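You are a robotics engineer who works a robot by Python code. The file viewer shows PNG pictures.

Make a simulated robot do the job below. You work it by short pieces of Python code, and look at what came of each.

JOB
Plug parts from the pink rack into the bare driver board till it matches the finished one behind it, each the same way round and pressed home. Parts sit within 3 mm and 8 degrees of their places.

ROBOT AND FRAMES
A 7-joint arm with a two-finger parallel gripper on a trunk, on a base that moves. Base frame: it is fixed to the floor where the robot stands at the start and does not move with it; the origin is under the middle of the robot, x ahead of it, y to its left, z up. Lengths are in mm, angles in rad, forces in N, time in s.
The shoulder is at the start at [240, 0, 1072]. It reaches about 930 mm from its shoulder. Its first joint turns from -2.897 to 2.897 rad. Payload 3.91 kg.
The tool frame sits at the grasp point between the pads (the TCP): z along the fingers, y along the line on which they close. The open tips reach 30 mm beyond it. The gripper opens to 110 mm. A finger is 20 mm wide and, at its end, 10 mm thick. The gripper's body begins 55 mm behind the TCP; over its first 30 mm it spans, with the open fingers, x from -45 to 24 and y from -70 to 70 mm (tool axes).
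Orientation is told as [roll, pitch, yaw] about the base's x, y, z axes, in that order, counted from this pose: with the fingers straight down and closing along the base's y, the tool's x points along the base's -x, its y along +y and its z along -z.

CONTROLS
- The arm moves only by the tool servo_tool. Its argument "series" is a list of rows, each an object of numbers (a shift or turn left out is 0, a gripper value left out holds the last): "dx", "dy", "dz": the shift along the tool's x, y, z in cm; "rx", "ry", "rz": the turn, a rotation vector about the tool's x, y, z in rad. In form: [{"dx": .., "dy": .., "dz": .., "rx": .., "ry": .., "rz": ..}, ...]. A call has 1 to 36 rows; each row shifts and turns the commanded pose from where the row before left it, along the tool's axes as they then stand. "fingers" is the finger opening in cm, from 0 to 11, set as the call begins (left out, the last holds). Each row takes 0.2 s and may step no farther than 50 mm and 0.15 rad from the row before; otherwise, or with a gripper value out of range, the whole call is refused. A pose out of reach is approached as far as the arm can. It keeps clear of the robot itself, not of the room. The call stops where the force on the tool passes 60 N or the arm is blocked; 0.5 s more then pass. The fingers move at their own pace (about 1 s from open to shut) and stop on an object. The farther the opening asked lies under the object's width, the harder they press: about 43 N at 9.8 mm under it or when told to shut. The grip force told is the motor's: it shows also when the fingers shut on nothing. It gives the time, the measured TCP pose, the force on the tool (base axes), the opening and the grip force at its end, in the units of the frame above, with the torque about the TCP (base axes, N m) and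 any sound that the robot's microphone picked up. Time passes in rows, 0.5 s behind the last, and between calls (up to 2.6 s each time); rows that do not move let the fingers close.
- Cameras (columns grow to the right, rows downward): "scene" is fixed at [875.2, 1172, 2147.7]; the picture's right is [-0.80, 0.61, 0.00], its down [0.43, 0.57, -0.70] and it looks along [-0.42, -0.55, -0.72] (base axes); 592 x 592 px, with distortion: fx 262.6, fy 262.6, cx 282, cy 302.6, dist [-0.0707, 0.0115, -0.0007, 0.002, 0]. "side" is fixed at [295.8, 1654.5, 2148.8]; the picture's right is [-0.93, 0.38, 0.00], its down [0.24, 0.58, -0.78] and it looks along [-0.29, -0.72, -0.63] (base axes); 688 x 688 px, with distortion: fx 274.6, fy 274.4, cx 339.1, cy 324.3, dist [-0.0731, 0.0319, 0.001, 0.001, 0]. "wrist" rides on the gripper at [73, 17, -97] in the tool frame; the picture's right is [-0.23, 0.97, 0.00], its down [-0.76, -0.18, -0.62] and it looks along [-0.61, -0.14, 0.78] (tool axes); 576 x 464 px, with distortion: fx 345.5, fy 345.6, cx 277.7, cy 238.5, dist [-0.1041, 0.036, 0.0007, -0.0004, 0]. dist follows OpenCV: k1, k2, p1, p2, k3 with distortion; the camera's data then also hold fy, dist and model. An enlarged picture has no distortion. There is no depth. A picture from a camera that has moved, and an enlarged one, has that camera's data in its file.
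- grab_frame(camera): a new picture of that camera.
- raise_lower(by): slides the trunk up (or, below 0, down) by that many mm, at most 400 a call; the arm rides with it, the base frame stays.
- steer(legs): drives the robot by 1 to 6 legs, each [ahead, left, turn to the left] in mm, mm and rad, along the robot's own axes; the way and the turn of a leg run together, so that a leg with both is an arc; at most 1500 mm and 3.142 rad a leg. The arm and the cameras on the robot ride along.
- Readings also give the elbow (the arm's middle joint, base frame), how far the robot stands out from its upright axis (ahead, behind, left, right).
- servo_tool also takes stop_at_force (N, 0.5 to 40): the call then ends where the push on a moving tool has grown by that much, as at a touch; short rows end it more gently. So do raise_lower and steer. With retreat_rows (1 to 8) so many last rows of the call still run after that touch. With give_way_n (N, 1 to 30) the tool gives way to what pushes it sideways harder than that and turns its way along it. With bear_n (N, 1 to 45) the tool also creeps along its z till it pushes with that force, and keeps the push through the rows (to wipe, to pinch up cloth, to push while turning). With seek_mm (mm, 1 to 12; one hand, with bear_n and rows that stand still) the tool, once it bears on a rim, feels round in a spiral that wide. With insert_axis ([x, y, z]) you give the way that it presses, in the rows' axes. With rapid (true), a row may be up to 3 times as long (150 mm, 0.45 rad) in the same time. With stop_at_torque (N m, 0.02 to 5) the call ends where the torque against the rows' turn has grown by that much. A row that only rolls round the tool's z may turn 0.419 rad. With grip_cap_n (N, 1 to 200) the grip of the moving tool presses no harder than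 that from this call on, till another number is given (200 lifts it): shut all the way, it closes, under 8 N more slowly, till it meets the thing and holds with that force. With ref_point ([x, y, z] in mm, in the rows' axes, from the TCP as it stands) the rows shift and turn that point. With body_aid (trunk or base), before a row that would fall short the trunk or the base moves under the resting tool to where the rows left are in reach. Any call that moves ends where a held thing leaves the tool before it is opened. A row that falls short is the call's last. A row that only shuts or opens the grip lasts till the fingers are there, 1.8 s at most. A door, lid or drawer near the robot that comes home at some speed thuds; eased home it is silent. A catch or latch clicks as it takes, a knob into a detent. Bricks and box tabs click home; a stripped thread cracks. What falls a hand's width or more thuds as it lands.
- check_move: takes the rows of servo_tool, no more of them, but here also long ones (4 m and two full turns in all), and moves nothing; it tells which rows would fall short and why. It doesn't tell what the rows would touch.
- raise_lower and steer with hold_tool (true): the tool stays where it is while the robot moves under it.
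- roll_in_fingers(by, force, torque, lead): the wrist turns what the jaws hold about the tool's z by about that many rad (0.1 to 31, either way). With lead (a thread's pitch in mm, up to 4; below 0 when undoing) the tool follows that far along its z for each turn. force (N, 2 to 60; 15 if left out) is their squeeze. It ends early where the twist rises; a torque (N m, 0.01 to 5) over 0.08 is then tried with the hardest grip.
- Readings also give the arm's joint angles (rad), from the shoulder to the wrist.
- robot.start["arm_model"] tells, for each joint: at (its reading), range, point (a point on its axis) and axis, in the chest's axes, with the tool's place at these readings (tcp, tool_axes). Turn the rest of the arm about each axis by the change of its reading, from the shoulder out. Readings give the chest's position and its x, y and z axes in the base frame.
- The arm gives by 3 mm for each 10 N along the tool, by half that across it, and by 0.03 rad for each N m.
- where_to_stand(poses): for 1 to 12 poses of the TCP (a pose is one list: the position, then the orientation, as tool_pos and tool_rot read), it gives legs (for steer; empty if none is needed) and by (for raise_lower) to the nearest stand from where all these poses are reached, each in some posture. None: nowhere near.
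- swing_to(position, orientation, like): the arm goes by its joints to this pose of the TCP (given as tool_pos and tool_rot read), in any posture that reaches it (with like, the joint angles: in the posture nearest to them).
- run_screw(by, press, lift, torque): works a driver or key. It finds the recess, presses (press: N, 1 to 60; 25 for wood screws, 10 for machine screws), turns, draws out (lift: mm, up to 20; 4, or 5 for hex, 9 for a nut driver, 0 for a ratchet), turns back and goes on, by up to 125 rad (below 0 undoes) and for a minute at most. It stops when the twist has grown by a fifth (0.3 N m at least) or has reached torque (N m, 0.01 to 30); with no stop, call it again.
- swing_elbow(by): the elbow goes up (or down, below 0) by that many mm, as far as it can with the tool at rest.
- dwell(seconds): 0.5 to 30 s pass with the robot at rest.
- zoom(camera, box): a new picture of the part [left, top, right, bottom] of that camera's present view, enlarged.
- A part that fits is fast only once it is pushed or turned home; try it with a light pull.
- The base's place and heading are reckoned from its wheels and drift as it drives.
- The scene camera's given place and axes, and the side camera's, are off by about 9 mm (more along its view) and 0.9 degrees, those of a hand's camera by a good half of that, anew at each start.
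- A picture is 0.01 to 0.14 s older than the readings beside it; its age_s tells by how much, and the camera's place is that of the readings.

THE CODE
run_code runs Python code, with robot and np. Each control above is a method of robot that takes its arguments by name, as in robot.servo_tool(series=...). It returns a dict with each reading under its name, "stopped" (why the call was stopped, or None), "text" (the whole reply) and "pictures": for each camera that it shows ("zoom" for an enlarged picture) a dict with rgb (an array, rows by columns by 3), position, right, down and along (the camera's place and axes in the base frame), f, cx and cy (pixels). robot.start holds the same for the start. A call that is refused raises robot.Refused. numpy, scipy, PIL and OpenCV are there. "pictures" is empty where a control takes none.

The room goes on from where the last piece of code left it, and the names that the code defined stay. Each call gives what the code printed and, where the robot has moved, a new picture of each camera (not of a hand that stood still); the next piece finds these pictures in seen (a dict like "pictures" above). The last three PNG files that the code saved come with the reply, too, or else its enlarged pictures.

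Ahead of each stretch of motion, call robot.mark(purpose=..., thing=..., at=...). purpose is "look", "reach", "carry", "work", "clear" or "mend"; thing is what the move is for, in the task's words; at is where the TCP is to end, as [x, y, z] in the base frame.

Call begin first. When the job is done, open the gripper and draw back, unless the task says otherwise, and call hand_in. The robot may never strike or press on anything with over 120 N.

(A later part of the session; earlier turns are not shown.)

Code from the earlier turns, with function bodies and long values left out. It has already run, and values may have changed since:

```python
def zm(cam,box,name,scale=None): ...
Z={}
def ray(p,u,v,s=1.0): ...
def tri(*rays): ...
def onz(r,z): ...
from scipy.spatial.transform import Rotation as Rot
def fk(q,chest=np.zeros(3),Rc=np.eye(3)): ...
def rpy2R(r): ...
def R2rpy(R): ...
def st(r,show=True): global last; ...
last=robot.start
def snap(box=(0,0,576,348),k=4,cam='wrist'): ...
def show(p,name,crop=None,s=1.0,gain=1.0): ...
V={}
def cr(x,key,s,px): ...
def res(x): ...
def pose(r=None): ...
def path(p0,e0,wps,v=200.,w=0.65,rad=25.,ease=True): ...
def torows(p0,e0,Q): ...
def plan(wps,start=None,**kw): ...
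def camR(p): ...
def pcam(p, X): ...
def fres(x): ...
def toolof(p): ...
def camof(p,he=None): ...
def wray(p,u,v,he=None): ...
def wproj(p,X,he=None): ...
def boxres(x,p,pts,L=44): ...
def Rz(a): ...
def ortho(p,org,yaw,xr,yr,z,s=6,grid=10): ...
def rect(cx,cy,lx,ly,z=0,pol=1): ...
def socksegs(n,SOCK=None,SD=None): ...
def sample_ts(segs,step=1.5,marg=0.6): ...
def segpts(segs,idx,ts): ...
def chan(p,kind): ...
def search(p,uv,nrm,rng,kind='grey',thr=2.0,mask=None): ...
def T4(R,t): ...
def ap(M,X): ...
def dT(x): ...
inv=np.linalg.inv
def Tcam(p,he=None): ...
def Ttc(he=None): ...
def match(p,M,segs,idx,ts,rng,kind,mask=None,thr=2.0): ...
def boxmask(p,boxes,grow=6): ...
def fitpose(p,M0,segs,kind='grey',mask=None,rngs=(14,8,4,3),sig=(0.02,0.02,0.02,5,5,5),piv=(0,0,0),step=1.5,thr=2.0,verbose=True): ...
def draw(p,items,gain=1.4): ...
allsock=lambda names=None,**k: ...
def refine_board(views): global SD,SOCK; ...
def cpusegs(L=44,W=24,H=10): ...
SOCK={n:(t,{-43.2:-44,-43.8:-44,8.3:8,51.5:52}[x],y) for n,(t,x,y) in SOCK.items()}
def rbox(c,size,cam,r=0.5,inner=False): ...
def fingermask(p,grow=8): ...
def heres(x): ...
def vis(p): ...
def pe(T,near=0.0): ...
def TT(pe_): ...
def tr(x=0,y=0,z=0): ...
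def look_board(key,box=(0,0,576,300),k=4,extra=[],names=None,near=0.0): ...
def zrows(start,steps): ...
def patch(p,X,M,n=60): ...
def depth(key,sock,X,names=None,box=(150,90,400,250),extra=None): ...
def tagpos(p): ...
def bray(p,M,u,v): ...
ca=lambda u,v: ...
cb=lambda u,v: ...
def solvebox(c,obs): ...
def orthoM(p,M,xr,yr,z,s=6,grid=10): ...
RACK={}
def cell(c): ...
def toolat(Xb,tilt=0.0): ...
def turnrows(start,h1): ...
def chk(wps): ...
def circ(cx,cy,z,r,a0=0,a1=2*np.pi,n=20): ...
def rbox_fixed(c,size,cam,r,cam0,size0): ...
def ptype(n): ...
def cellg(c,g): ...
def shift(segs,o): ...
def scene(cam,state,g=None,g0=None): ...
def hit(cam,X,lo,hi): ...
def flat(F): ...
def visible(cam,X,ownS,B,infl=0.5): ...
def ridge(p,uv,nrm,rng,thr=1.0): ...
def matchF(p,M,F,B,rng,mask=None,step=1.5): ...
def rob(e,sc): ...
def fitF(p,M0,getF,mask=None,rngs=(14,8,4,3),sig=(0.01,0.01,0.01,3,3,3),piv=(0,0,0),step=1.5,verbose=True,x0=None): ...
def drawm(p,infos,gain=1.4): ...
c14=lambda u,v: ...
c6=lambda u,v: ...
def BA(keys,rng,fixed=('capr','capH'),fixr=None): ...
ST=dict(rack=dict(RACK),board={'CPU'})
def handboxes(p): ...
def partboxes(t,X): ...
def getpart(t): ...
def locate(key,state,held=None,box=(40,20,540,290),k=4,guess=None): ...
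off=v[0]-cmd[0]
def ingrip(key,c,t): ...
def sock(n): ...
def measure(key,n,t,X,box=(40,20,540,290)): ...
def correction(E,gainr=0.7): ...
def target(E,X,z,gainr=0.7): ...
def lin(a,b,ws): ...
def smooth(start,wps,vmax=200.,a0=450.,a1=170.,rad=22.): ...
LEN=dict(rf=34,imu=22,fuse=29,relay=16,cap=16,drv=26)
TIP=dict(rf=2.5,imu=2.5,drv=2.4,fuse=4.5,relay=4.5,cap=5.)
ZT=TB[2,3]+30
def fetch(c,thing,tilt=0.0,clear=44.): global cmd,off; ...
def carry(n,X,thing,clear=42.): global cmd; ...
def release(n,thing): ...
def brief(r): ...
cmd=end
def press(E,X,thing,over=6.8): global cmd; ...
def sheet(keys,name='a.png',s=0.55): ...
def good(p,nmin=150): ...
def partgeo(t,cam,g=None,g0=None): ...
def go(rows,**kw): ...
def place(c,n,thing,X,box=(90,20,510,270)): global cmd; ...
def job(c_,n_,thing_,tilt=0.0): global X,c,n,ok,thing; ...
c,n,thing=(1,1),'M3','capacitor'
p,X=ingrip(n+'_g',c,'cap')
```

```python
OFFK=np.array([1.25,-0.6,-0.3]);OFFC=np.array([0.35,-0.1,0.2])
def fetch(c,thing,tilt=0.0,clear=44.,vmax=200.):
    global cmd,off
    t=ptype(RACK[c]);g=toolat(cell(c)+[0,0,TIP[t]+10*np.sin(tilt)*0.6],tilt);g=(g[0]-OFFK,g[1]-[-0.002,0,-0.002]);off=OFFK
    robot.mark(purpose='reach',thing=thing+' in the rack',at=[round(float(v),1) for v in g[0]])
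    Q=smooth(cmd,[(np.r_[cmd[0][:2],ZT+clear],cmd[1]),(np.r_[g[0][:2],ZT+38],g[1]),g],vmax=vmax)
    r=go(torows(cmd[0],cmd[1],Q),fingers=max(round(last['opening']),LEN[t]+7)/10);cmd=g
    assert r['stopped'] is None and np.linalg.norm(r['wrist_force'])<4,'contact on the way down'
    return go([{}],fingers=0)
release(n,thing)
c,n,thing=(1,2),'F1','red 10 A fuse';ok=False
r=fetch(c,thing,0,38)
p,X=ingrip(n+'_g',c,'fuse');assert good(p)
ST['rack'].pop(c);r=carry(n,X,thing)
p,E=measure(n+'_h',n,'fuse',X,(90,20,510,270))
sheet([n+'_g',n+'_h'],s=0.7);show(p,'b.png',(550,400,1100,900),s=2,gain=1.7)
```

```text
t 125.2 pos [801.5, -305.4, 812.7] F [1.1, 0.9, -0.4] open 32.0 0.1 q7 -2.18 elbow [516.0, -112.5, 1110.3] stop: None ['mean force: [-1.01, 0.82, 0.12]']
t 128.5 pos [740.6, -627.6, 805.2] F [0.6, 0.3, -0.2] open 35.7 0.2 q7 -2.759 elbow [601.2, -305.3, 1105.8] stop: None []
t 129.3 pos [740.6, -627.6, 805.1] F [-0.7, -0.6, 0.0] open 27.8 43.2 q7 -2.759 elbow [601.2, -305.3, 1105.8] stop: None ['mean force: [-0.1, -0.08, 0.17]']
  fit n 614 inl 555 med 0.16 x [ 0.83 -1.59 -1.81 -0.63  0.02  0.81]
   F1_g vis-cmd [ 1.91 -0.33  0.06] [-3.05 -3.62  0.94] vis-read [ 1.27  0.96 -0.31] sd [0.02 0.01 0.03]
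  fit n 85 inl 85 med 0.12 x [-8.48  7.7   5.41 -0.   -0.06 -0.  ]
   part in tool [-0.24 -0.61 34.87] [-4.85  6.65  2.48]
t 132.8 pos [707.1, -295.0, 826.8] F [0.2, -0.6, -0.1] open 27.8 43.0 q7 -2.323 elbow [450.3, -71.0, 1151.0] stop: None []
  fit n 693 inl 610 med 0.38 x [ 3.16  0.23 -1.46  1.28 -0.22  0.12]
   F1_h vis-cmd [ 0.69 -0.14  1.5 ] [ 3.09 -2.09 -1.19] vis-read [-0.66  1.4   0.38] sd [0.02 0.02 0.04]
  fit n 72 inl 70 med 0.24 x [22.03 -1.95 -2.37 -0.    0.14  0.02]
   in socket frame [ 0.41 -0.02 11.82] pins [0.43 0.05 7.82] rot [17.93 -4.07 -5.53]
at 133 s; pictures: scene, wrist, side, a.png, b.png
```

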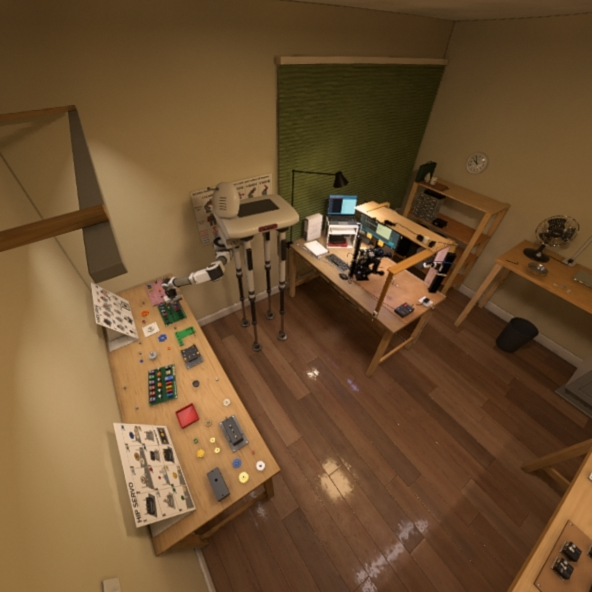

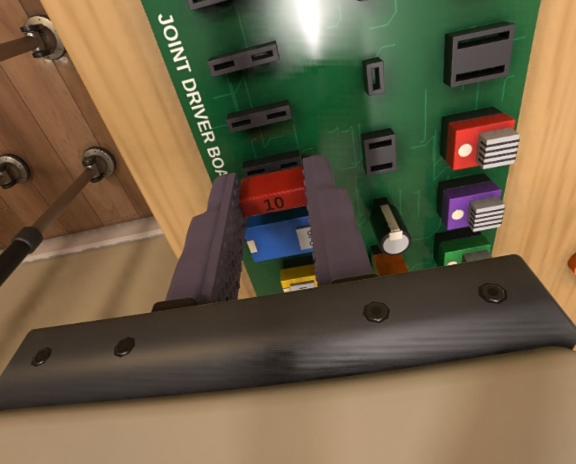

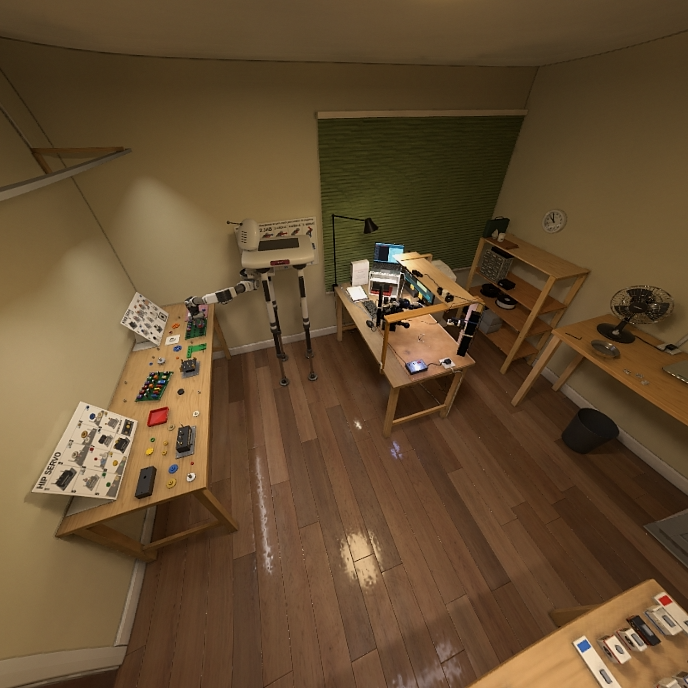

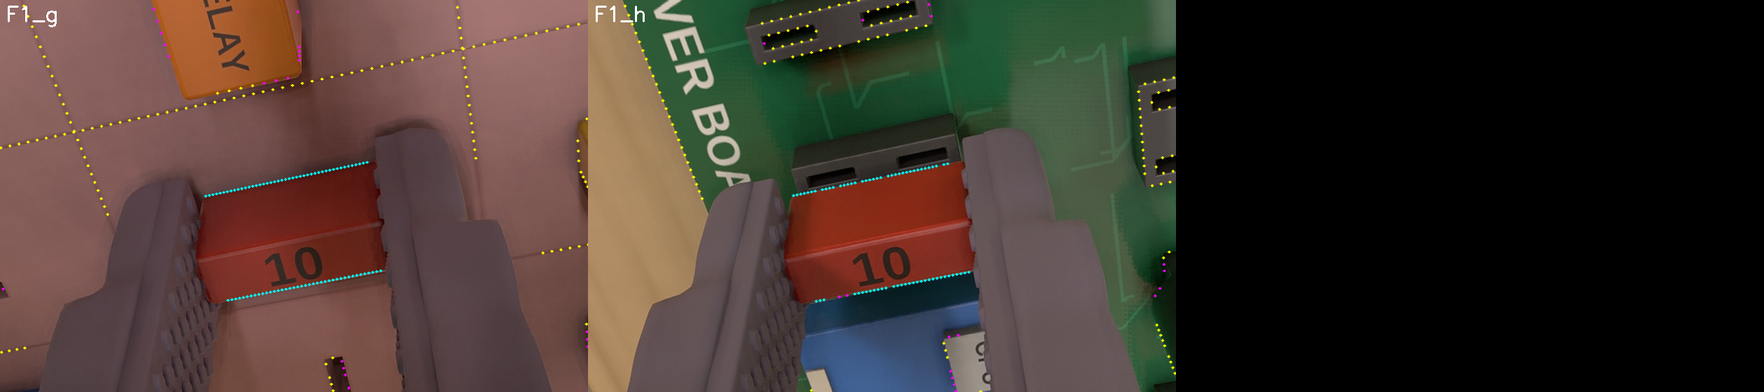

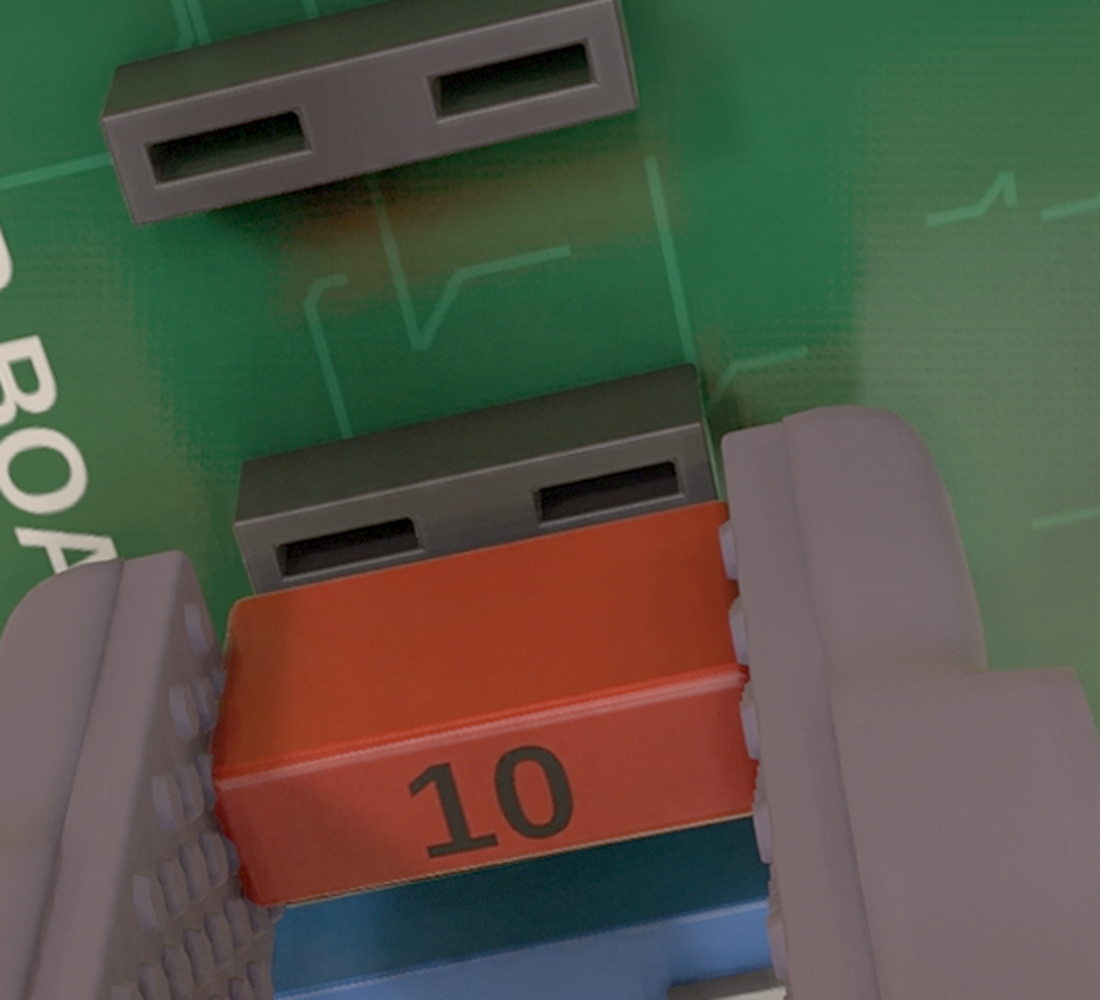

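```python
_ingrip=ingrip
def ingrip(key,c,t):
    p,X=_ingrip(key,c,t)
    if t in('fuse','relay'): X=X.copy();X[1,3]=-0.05
    return p,X
def inhand(p,n,t,X):
    p['MP'],p['IP']=fitF(p,inv(Ttc())@X,getpart(t),boxmask(p,handboxes(p),3),rngs=(8,4,3),sig=(0.002 if t in('fuse','relay') else 0.004,0.004,0.02 if t=='cap' else 0.008,0.05 if t in('fuse','relay') else 0.3,0.3,0.06),step=0.6)
    E=inv(p['MB']@tr(*sock(n)))@p['MP'];tip=ap(E,[0,0,-4]);rv=Rot.from_matrix(E[:3,:3]).as_rotvec();print('   in socket frame',E[:3,3],'pins',tip,'rot',rv*1e3);return E
def measure(key,n,t,X,box=(90,20,510,270)):
    p=locate(key,ST,(t,X),box=box);return p,inhand(p,n,t,X)
def seat(n,thing,X,E):
    t=SOCK[n][0];r=press(E,X,thing);p,E=measure(n+'_p',n,t,X)
    ok='snap' in r['text'] and r['stopped'] is None and E[2,3]<1.0
    print('==',n,'HOME' if ok else 'NOT HOME');return ok
def place(c,n,thing,X):
    global cmd
    t=SOCK[n][0];ST['rack'].pop(c,None)
    r=carry(n,X,thing);assert r['stopped'] is None and r['opening']>LEN[t]-4
    p,E=measure(n+'_h',n,t,X);assert good(p),'poor fit'
    tip=ap(E,[0,0,-4]);rv=Rot.from_matrix(E[:3,:3]).as_rotvec()*[1,1,0.4 if t=='cap' else 1]
    if np.hypot(*tip[:2])>1.7 or abs(rv).max()>0.025 or E[2,3]<9.7 and np.hypot(*tip[:2])>0.9:
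        tg=target(E,X,8.0,0.8 if abs(rv).max()>0.015 else 0);go(torows(cmd[0],cmd[1],lin(cmd,tg,[.4,.75,1,1])));cmd=tg
        p,E=measure(n+'_h2',n,t,X);assert good(p),'poor fit'
    return seat(n,thing,X,E)
X[1,3]=-0.05
E=inhand(p,n,'fuse',X)
ok=seat(n,thing,X,E)
sheet([n+'_g',n+'_h',n+'_p'],s=0.7)
```

```text
fit n 62 inl 41 med 0.16 x [ 0.77 -0.64 -3.12 -0.01  0.1   0.01]
   in socket frame [ 0.95 -0.06 11.81] pins [ 0.96 -0.08  7.81] rot [-3.33 -2.72 -6.31]
t 135.3 pos [706.0, -292.7, 815.1] F [0.9, 0.6, 4.8] open 27.8 43.0 q7 -2.33 elbow [448.7, -68.6, 1145.9] stop: None ['heard: snap']
  fit n 582 inl 516 med 0.37 x [ 3.87  1.12 -4.6   1.26  1.2   0.39]
   F1_p vis-cmd [0.86 0.04 1.84] [ 2.12 -2.62  0.52] vis-read [-0.75 -0.01  0.11] sd [0.02 0.02 0.04]
  fit n 67 inl 44 med 0.17 x [ 0.88 -0.65 -2.99 -0.01  0.1   0.01]
   in socket frame [0.12 0.19 0.55] pins [ 0.12  0.17 -3.45] rot [-3.74 -1.77 -4.47]
== F1 HOME
at 135 s; pictures: scene, wrist, side, a.png
```

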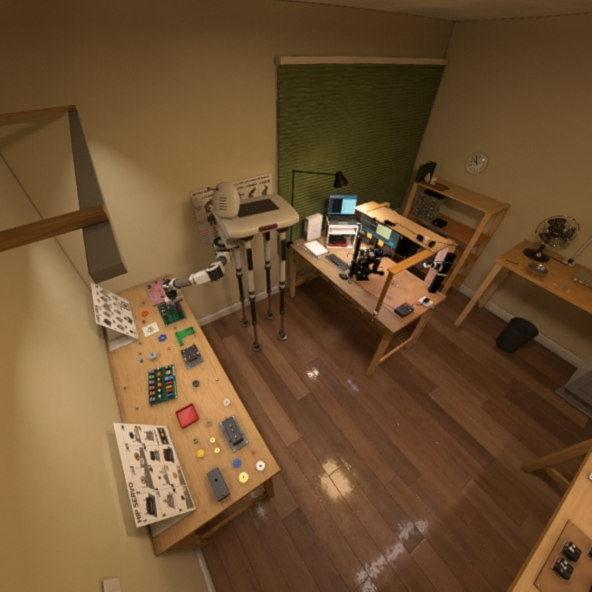

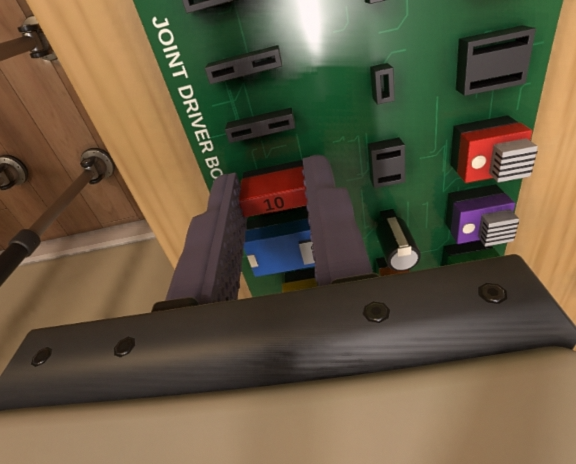

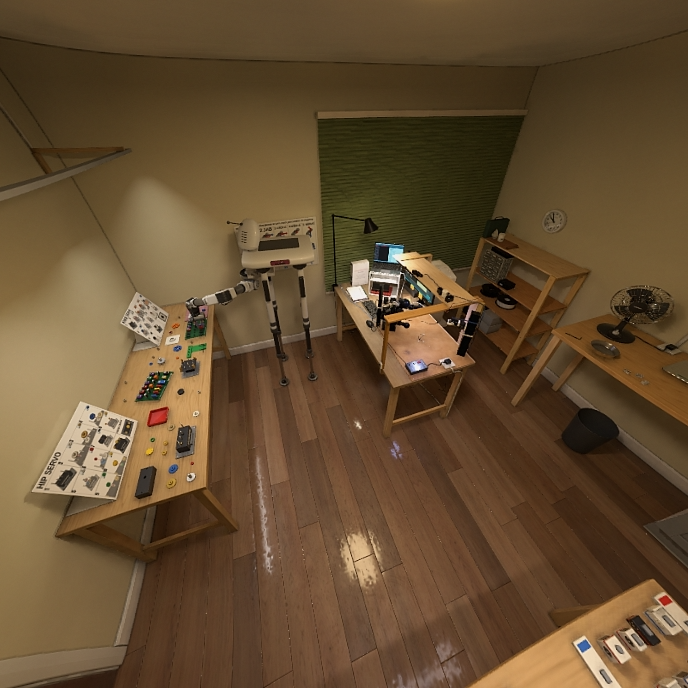

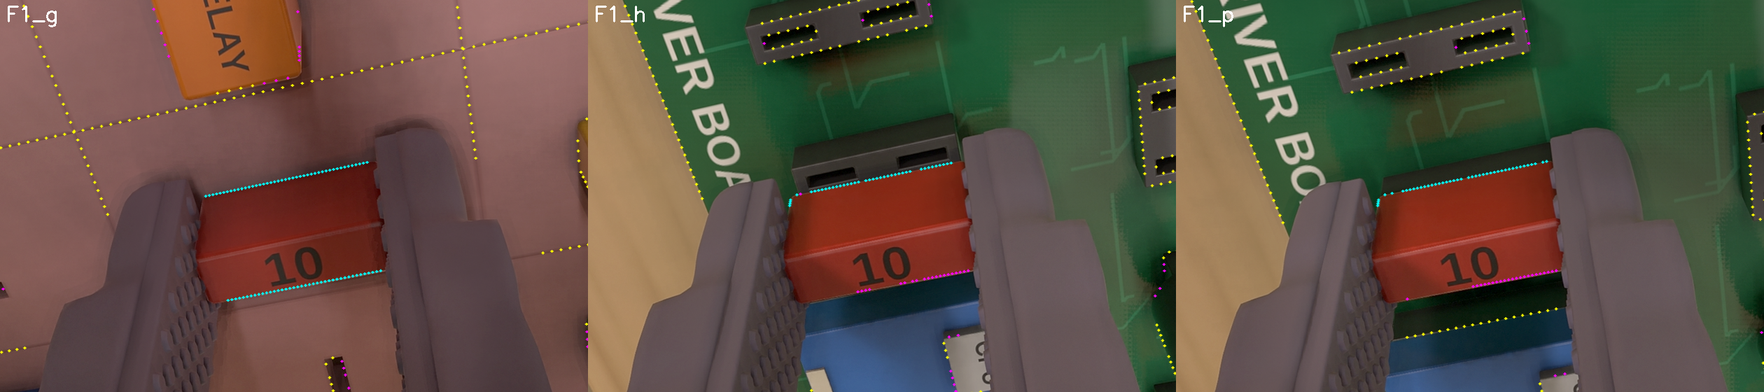

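```python
def good(p,nmin=150): return p['I']['inl']>nmin and p['I']['inl']>0.65*p['I']['n'] and p['IP']['inl']>0.45*p['IP']['n'] and p['IP']['inl']>20
OFFK=np.array([1.4,-0.5,-0.2]);OFFC=np.array([0.45,-0.1,0.4])
job((1,3),'M4','relay')
job((2,2),'F2','yellow 20 A fuse')
job((1,5),'D5','red driver')
sheet([a+b for a in('M4','F2','D5') for b in('_g','_h','_p')],s=0.6)
```

```text
t 136.5 pos [706.0, -292.7, 815.2] F [0.3, 0.7, 0.2] open 34.8 0.0 q7 -2.33 elbow [448.7, -68.6, 1145.9] stop: None ['mean force: [0.08, -0.01, -0.34]']
-- M4 relay
t 139.6 pos [744.9, -589.0, 804.7] F [-0.7, -0.6, -0.2] open 34.8 0.1 q7 -2.728 elbow [593.3, -279.3, 1116.1] stop: None []
t 141.0 pos [744.7, -588.9, 804.7] F [-1.1, 0.3, 0.6] open 14.7 43.1 q7 -2.728 elbow [593.3, -279.3, 1116.1] stop: None ['mean force: [-0.07, 0.08, 0.07]']
  fit n 627 inl 581 med 0.11 x [ 0.07 -0.86  1.92 -0.57  0.32  1.65]
   M4_g vis-cmd [ 2.18 -0.54 -0.74] [-4.4   0.41 -2.4 ] vis-read [ 1.17  0.64 -1.15] sd [0.02 0.01 0.03]
  fit n 39 inl 32 med 0.08 x [-5.81  2.34  3.41  0.   -0.26 -0.01]
   part in tool [-0.28 -0.7  33.97] [-6.22 -0.06  3.8 ]
t 144.1 pos [756.6, -301.5, 822.4] F [-0.4, 0.5, -0.3] open 14.7 42.5 q7 -2.26 elbow [482.8, -94.4, 1143.3] stop: None []
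  fit n 687 inl 597 med 0.39 x [ 2.64 -0.04 -1.85  0.83  0.29 -0.3 ]
   M4_h vis-cmd [-0.14  0.68  0.02] [ 0.65 -5.08  6.38] vis-read [-0.24  0.85  0.8 ] sd [0.02 0.01 0.03]
  fit n 28 inl 28 med 0.58 x [ 0.57  0.17  1.28 -0.    0.05  0.02]
   in socket frame [-0.66  0.55 10.13] pins [-0.66  0.52  6.13] rot [-6.51  0.54  5.67]
t 146.6 pos [758.1, -301.9, 814.5] F [-1.3, 1.7, 0.7] open 14.7 43.4 q7 -2.257 elbow [489.1, -93.0, 1137.6] stop: None ['heard: snap']
  fit n 671 inl 562 med 0.43 x [ 4.81  0.8  -0.43  0.59 -0.11  0.01]
   M4_p vis-cmd [0.09 0.64 0.53] [-1.05 -0.85 -1.7 ] vis-read [0.   1.29 0.49] sd [0.02 0.02 0.03]
  fit n 35 inl 35 med 0.39 x [ 0.64  0.22  1.3  -0.    0.04  0.02]
   in socket frame [0.17 0.13 0.71] pins [ 0.16  0.13 -3.29] rot [-2.2   2.29 -2.38]
== M4 HOME
t 147.4 pos [759.0, -302.8, 813.5] F [-0.5, 0.3, -0.6] open 21.8 0.1 q7 -2.257 elbow [486.6, -94.0, 1139.8] stop: None ['mean force: [-0.82, 1.18, 0.21]']
-- F2 fuse20
t 150.7 pos [800.7, -632.2, 805.0] F [-0.2, -0.5, -0.4] open 35.6 0.1 q7 -2.58 elbow [602.8, -339.4, 1102.5] stop: None []
t 151.5 pos [800.7, -632.1, 805.1] F [0.1, -0.3, 0.1] open 28.0 43.1 q7 -2.58 elbow [603.2, -340.6, 1103.4] stop: None ['mean force: [-0.33, 0.17, 0.14]']
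  fit n 364 inl 331 med 0.2 x [ 1.8  -2.07 -0.46 -1.11 -0.99  1.06]
   F2_g vis-cmd [ 2.06 -0.14  0.45] [ 0.31 -1.29 -0.17] vis-read [ 1.84  1.96 -0.56] sd [0.02 0.02 0.07]
  fit n 86 inl 86 med 0.06 x [ 1.24  4.53 11.29  0.   -0.2   0.  ]
   part in tool [-0.56 -0.72 35.14] [2.55 6.83 9.46]
t 155.2 pos [707.5, -268.0, 825.5] F [-0.4, 0.2, 0.5] open 28.0 43.3 q7 -2.264 elbow [442.4, -57.6, 1155.1] stop: None []
  fit n 663 inl 567 med 0.36 x [ 5.41  0.22 -0.56  1.48 -0.07  0.4 ]
   F2_h vis-cmd [ 0.19 -0.23  0.48] [-6.1  -7.1   4.82] vis-read [-0.87  1.32  0.09] sd [0.02 0.02 0.04]
  fit n 87 inl 84 med 0.37 x [ 2.52 -0.07 -0.91 -0.01  0.09  0.03]
   in socket frame [-0.5  -0.37 10.62] pins [-0.53 -0.39  6.62] rot [-6.52  7.1   1.85]
t 157.6 pos [708.6, -267.4, 815.6] F [-0.6, 0.1, -1.0] open 27.8 42.8 q7 -2.269 elbow [440.6, -57.8, 1148.3] stop: None ['heard: snap']
  fit n 580 inl 512 med 0.35 x [ 4.   -1.21 -1.08  1.3   0.41  0.69]
   F2_p vis-cmd [ 0.49 -0.16  0.75] [-3.53 -6.12  5.84] vis-read [-0.68  0.79 -0.19] sd [0.02 0.02 0.04]
  fit n 87 inl 86 med 0.4 x [ 2.84 -0.36 -2.27 -0.    0.06  0.03]
   in socket frame [0.41 0.12 0.47] pins [ 0.39  0.1  -3.53] rot [-5.25  4.23  1.54]
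== F2 HOME
t 158.4 pos [708.4, -268.5, 817.1] F [-0.3, -0.5, 0.8] open 34.9 0.0 q7 -2.264 elbow [444.3, -54.9, 1151.3] stop: None ['mean force: [-0.33, 0.08, -0.83]']
-- D5 drv_red
t 161.4 pos [747.3, -513.4, 803.0] F [0.3, -0.4, -0.8] open 34.9 0.0 q7 -2.653 elbow [576.7, -219.1, 1127.0] stop: None []
t 162.2 pos [747.3, -513.4, 803.2] F [0.3, 0.2, 0.1] open 24.7 43.3 q7 -2.653 elbow [576.7, -219.1, 1127.0] stop: None ['mean force: [-0.12, 0.41, 0.04]']
  fit n 623 inl 565 med 0.18 x [ 1.25 -1.37 -0.33 -1.24 -0.03  0.32]
   D5_g vis-cmd [ 2.16  0.15 -0.22] [-5.09 -1.55  2.33] vis-read [1.89 0.98 0.18] sd [0.02 0.02 0.04]
  fit n 128 inl 125 med 0.16 x [-10.45   9.72   1.45   0.55  -0.01   0.05]
   part in tool [-0.66 -0.07 32.63] [-8.88  6.65 -2.89]
t 165.3 pos [805.0, -270.0, 823.2] F [0.2, -0.2, 0.3] open 24.8 42.7 q7 -2.119 elbow [499.2, -100.0, 1130.7] stop: None []
  fit n 384 inl 307 med 0.31 x [ 9.08 -3.1  -3.04  1.68 -0.86 -0.1 ]
   D5_h vis-cmd [1.05 0.43 1.16] [ -3.94 -11.72   3.37] vis-read [-0.91  2.23  0.59] sd [0.03 0.03 0.07]
  fit n 131 inl 128 med 0.27 x [-0.26 -0.44  1.32 -0.02  0.05  0.02]
   in socket frame [ 0.39  0.18 11.29] pins [0.37 0.12 7.29] rot [-13.99   4.46   2.7 ]
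t 167.8 pos [803.8, -268.9, 813.2] F [-0.3, 0.0, 2.6] open 24.8 43.2 q7 -2.124 elbow [502.9, -100.1, 1126.5] stop: None ['heard: snap']
  fit n 324 inl 247 med 0.37 x [ 9.93 -2.77  0.58  0.95 -0.42  0.27]
   D5_p vis-cmd [1.01 0.42 1.12] [ -1.94 -10.78   2.82] vis-read [-0.22  1.78  0.23] sd [0.02 0.03 0.07]
  fit n 117 inl 87 med 0.33 x [ 4.93 -0.35 -0.62 -0.03  0.22  0.01]
   in socket frame [0.03 0.23 0.14] pins [ 0.02  0.2  -3.86] rot [-7.86  2.54  0.21]
== D5 HOME
at 168 s; pictures: scene, wrist, side, a.png
```

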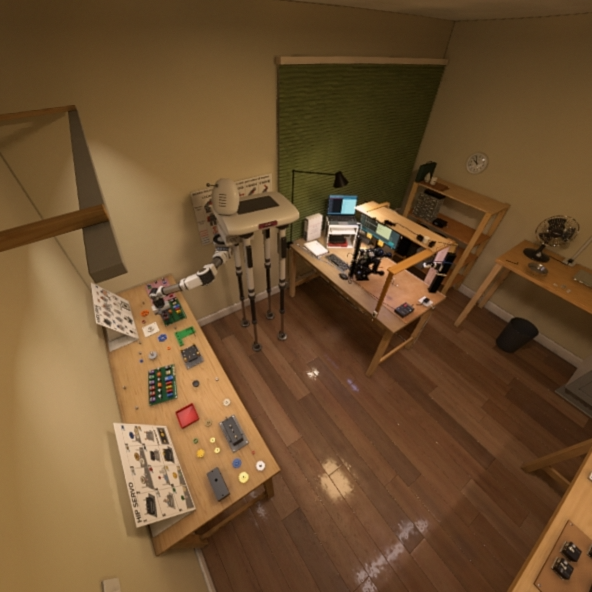

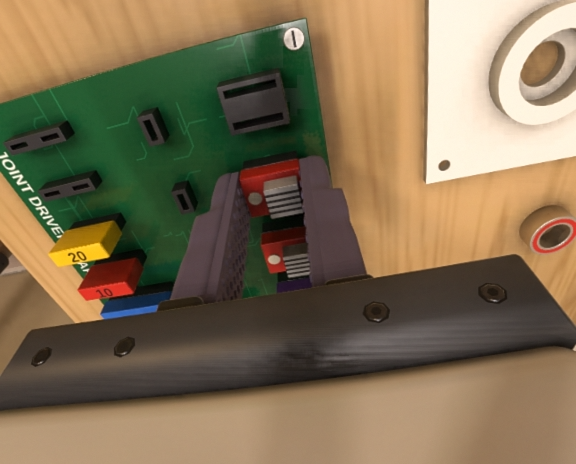

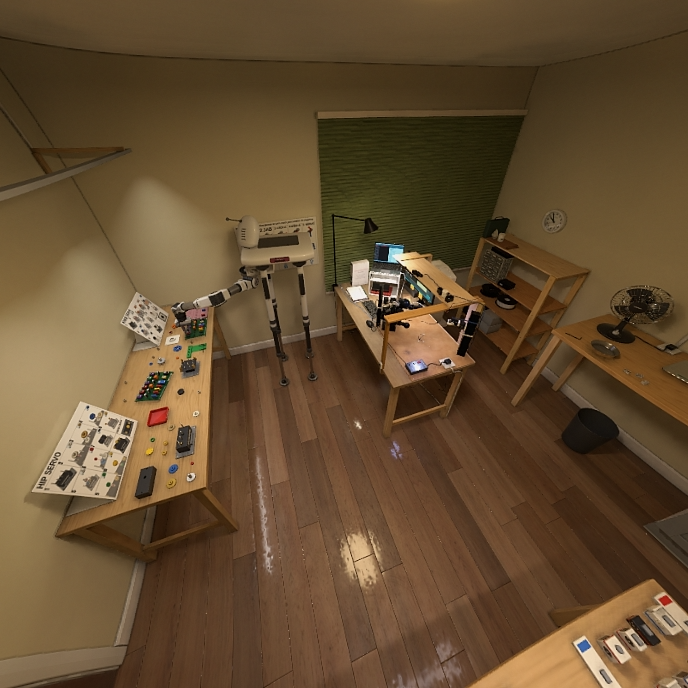

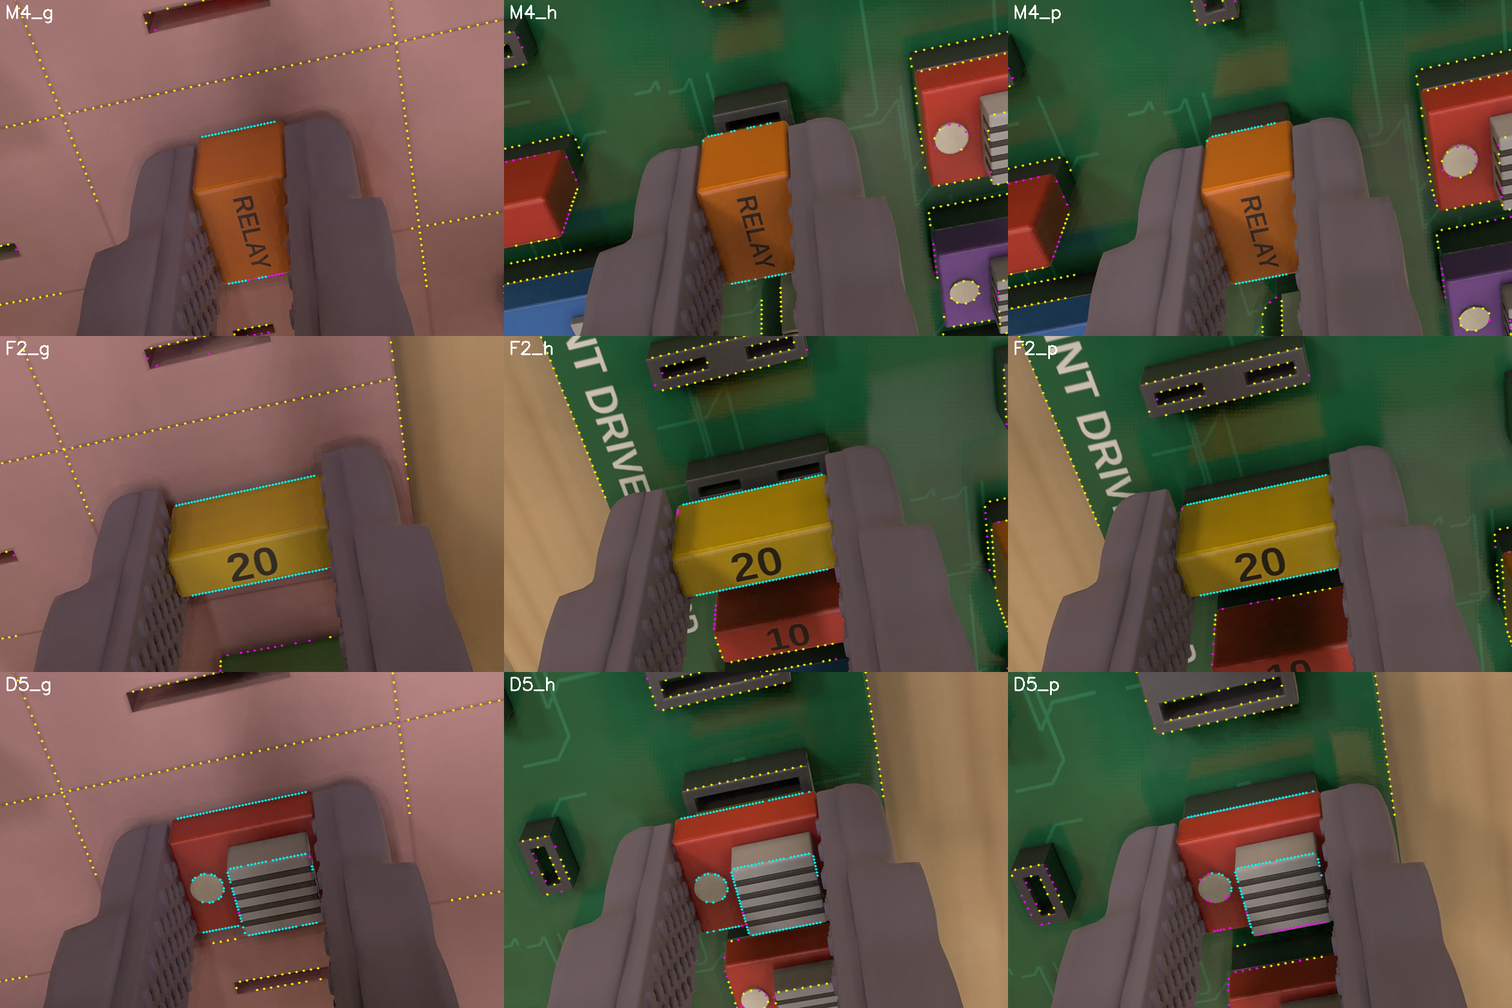

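```python
OFFK=np.array([1.9,-0.3,-0.2])
job((1,0),'M5','capacitor',tilt=0.10)
sheet([a+b for a in('M5',) for b in('_g','_h','_p')],s=0.7)
```

```text
t 168.6 pos [803.8, -270.1, 812.7] F [0.8, 0.5, 0.0] open 31.7 0.1 q7 -2.124 elbow [500.6, -96.7, 1122.4] stop: None ['mean force: [-0.1, -0.03, 1.25]']
-- M5 cap
t 172.5 pos [735.8, -699.9, 806.5] F [0.6, 0.4, -0.4] open 31.7 0.1 q7 -2.779 elbow [607.0, -356.9, 1101.8] stop: None []
t 173.6 pos [735.6, -699.9, 806.5] F [-0.3, -0.4, 0.2] open 14.2 42.7 q7 -2.779 elbow [607.0, -356.9, 1101.8] stop: None ['mean force: [-0.36, -0.13, -0.15]']
  fit n 554 inl 494 med 0.29 x [ 3.35 -0.91 -0.76 -1.27 -0.31  0.13]
   M5_g vis-cmd [2.85 0.38 1.3 ] [-3.62 -2.62  1.06] vis-read [1.92 1.33 0.36] sd [0.01 0.02 0.03]
  fit n 94 inl 85 med 0.38 x [ 3.19 13.32 -0.02  0.64 -0.09 -0.  ]
   part in tool [-0.01 -0.21 37.15] [105.83  11.84  -2.31]
t 177.5 pos [759.1, -262.3, 828.8] F [-0.5, 0.3, -0.2] open 14.2 42.8 q7 -2.112 elbow [463.2, -62.9, 1126.1] stop: None []
  fit n 751 inl 622 med 0.43 x [ 3.95  0.43 -2.27  0.6   0.02  0.73]
   M5_h vis-cmd [0.64 0.19 1.31] [-6.36 -0.62  3.15] vis-read [-0.01  1.13 -0.25] sd [0.03 0.02 0.04]
  fit n 90 inl 83 med 0.42 x [ 0.46 -0.42  5.92  0.03 -0.04 -0.  ]
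   in socket frame [-0.07  0.16 11.42] pins [-0.1   0.15  7.42] rot [-2.15  6.91  6.28]
t 180.0 pos [760.5, -262.8, 816.6] F [2.3, -1.0, 2.1] open 14.2 42.7 q7 -2.114 elbow [459.0, -64.8, 1120.6] stop: None ['heard: snap']
  fit n 626 inl 509 med 0.49 x [ 2.39 -0.31 -1.54  1.21 -0.3   0.14]
   M5_p vis-cmd [0.5  0.25 1.55] [-5.01 -0.1   3.1 ] vis-read [-0.58  1.45  0.35] sd [0.02 0.02 0.04]
  fit n 94 inl 87 med 0.38 x [ 0.4  -2.81 10.41  0.1  -0.08 -0.  ]
   in socket frame [0.01 0.04 0.44] pins [ 0.    0.04 -3.56] rot [-1.69  3.17 10.87]
== M5 HOME
at 180 s; pictures: scene, wrist, side, a.png
```

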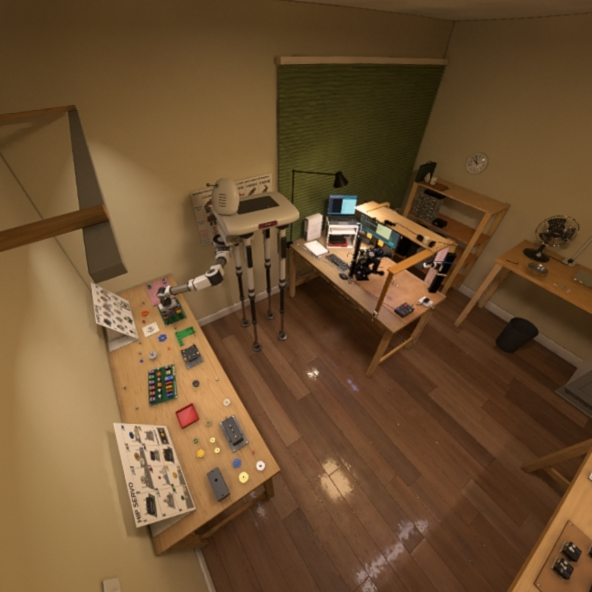

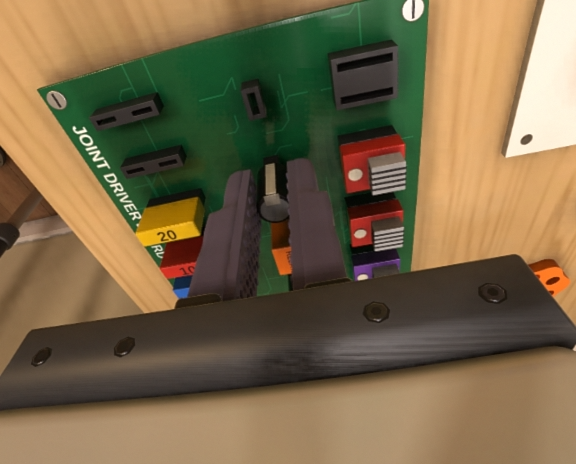

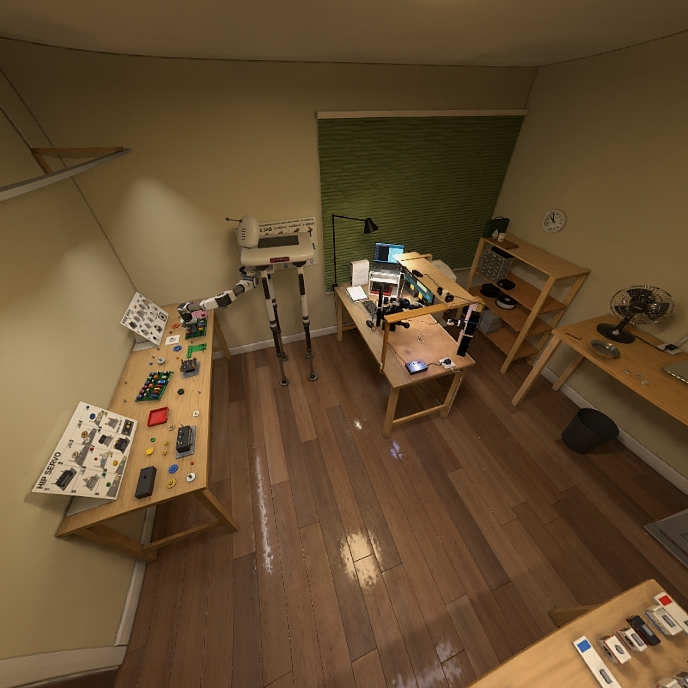

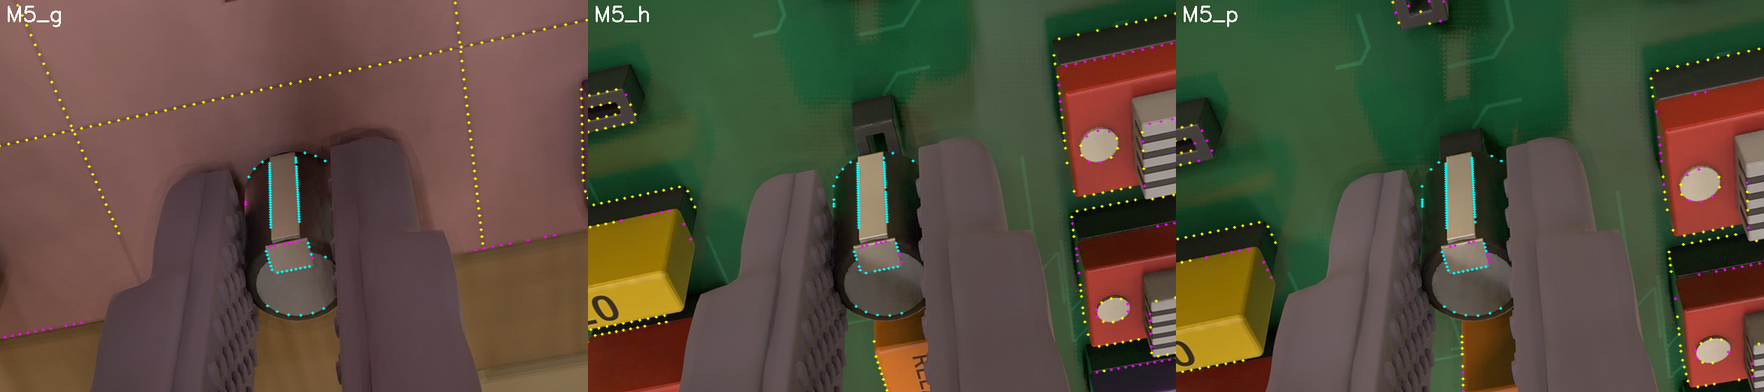

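```python
OFFK=np.array([2.6,0.2,0.8]);OFFC=np.array([0.6,0.15,0.9])
job((2,0),'D6','purple driver',tilt=0.10)
OFFK=np.array([2.4,0.0,0.8])
job((0,0),'M6','capacitor',tilt=0.10)
sheet([a+b for a in('D6','M6') for b in('_g','_h','_p')],s=0.65)
```

```text
t 181.0 pos [759.7, -263.6, 815.5] F [0.5, 0.0, 0.2] open 22.3 0.1 q7 -2.114 elbow [459.0, -64.8, 1120.6] stop: None ['mean force: [0.49, -0.31, 1.49]']
-- D6 drv_purple
t 184.9 pos [796.0, -705.3, 803.4] F [-0.6, 0.4, 0.5] open 33.4 0.1 q7 -2.594 elbow [604.5, -385.3, 1084.2] stop: None []
t 185.7 pos [796.2, -705.1, 803.3] F [0.8, 0.2, 0.8] open 24.8 42.7 q7 -2.594 elbow [604.5, -385.3, 1084.2] stop: None ['mean force: [0.12, 0.42, 0.09]']
  fit n 299 inl 276 med 0.24 x [ 5.48  1.24 -2.55 -0.47 -0.76  0.13]
   D6_g vis-cmd [2.15 0.64 0.89] [ 1.38 -7.71  1.74] vis-read [1.09 1.89 0.35] sd [0.02 0.03 0.07]
  fit n 133 inl 125 med 0.13 x [-6.18 -7.18  2.31 -0.37 -0.42  0.02]
   part in tool [-0.23 -0.01 33.44] [101.51  -3.71  -1.98]
t 189.8 pos [805.4, -228.5, 823.8] F [0.1, 1.2, 0.1] open 24.8 42.7 q7 -1.955 elbow [481.5, -75.3, 1107.4] stop: None []
  fit n 306 inl 255 med 0.51 x [ 6.88 -1.62  2.34  0.84  0.7   0.96]
   D6_h vis-cmd [-0.02  0.91  0.11] [ -2.81 -10.25  -0.29] vis-read [-0.22  0.55 -0.48] sd [0.04 0.07 0.11]
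  fit n 129 inl 123 med 0.32 x [-1.29 -1.02  1.7  -0.02  0.08  0.02]
   in socket frame [-0.82  0.39  9.78] pins [-0.83  0.33  5.78] rot [-13.54   2.77  -0.99]
t 192.3 pos [807.3, -230.0, 814.6] F [-0.2, 0.1, 1.8] open 24.8 43.0 q7 -1.955 elbow [482.5, -78.8, 1105.4] stop: None ['heard: snap']
  fit n 252 inl 233 med 0.46 x [ 7.83  3.37 -2.53  1.69 -0.55  0.66]
   D6_p vis-cmd [-0.07  0.63  0.16] [  4.04 -10.1    3.88] vis-read [-1.15  1.89 -0.2 ] sd [0.04 0.07 0.11]
  fit n 119 inl 87 med 0.54 x [-2.39 -0.95  1.94 -0.02  0.04  0.02]
   in socket frame [ 0.23 -0.27  0.24] pins [ 0.24 -0.33 -3.76] rot [-14.48  -4.     4.14]
== D6 HOME
t 193.1 pos [806.4, -230.7, 811.9] F [-0.1, -0.1, -0.5] open 31.8 0.1 q7 -1.958 elbow [482.5, -78.8, 1105.4] stop: None ['mean force: [0.74, 0.41, 1.49]']
-- M6 cap
t 197.2 pos [673.1, -697.8, 805.1] F [0.3, 0.2, -0.7] open 31.8 0.1 q7 -2.964 elbow [606.3, -337.3, 1112.4] stop: None []
t 198.2 pos [673.5, -698.1, 805.4] F [1.5, 0.5, 0.6] open 14.3 42.9 q7 -2.969 elbow [604.8, -336.5, 1114.1] stop: None ['mean force: [0.68, 0.0, 0.21]']
  fit n 310 inl 280 med 0.21 x [ 0.3  -0.88 -0.17 -1.42 -0.05  0.08]
   M6_g vis-cmd [ 1.68 -1.16  1.26] [ 1.3  -1.82  1.91] vis-read [2.05 0.96 0.42] sd [0.02 0.03 0.06]
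  fit n 93 inl 77 med 0.38 x [ -3.17 -11.55  -1.39  -0.42  -0.03   0.  ]
   part in tool [ 1.84  0.09 35.91] [98.62 -7.97 -6.04]
t 202.4 pos [762.1, -229.2, 825.4] F [0.3, -0.7, 0.0] open 14.3 42.6 q7 -2.033 elbow [449.2, -56.2, 1122.5] stop: None []
  fit n 543 inl 417 med 0.51 x [ 2.2   2.09  1.03  1.42 -0.62 -0.22]
   M6_h vis-cmd [-0.15 -0.31  0.27] [-1.87  1.57 -1.54] vis-read [-0.83  1.78  0.71] sd [0.03 0.03 0.05]
  fit n 91 inl 83 med 0.49 x [ 1.9   1.58  6.35 -0.03 -0.14  0.  ]
   in socket frame [-0.86 -0.66  9.88] pins [-0.88 -0.65  5.88] rot [1.46 4.44 2.52]
t 204.9 pos [763.1, -228.8, 816.1] F [0.2, -0.3, 1.4] open 14.3 42.7 q7 -2.03 elbow [453.2, -58.0, 1115.9] stop: None ['heard: snap']
  fit n 497 inl 367 med 0.54 x [ 1.01 -0.02 -0.21  1.63 -0.58  0.21]
   M6_p vis-cmd [-0.05 -0.14  0.53] [-2.08  0.96 -1.45] vis-read [-0.98  1.72  0.28] sd [0.03 0.03 0.05]
  fit n 95 inl 85 med 0.53 x [ 0.56  1.43 13.15  0.04 -0.05  0.  ]
   in socket frame [0.18 0.23 0.46] pins [ 0.16  0.23 -3.54] rot [-0.47  4.49  9.4 ]
== M6 HOME
at 205 s; pictures: scene, wrist, side, a.png
```

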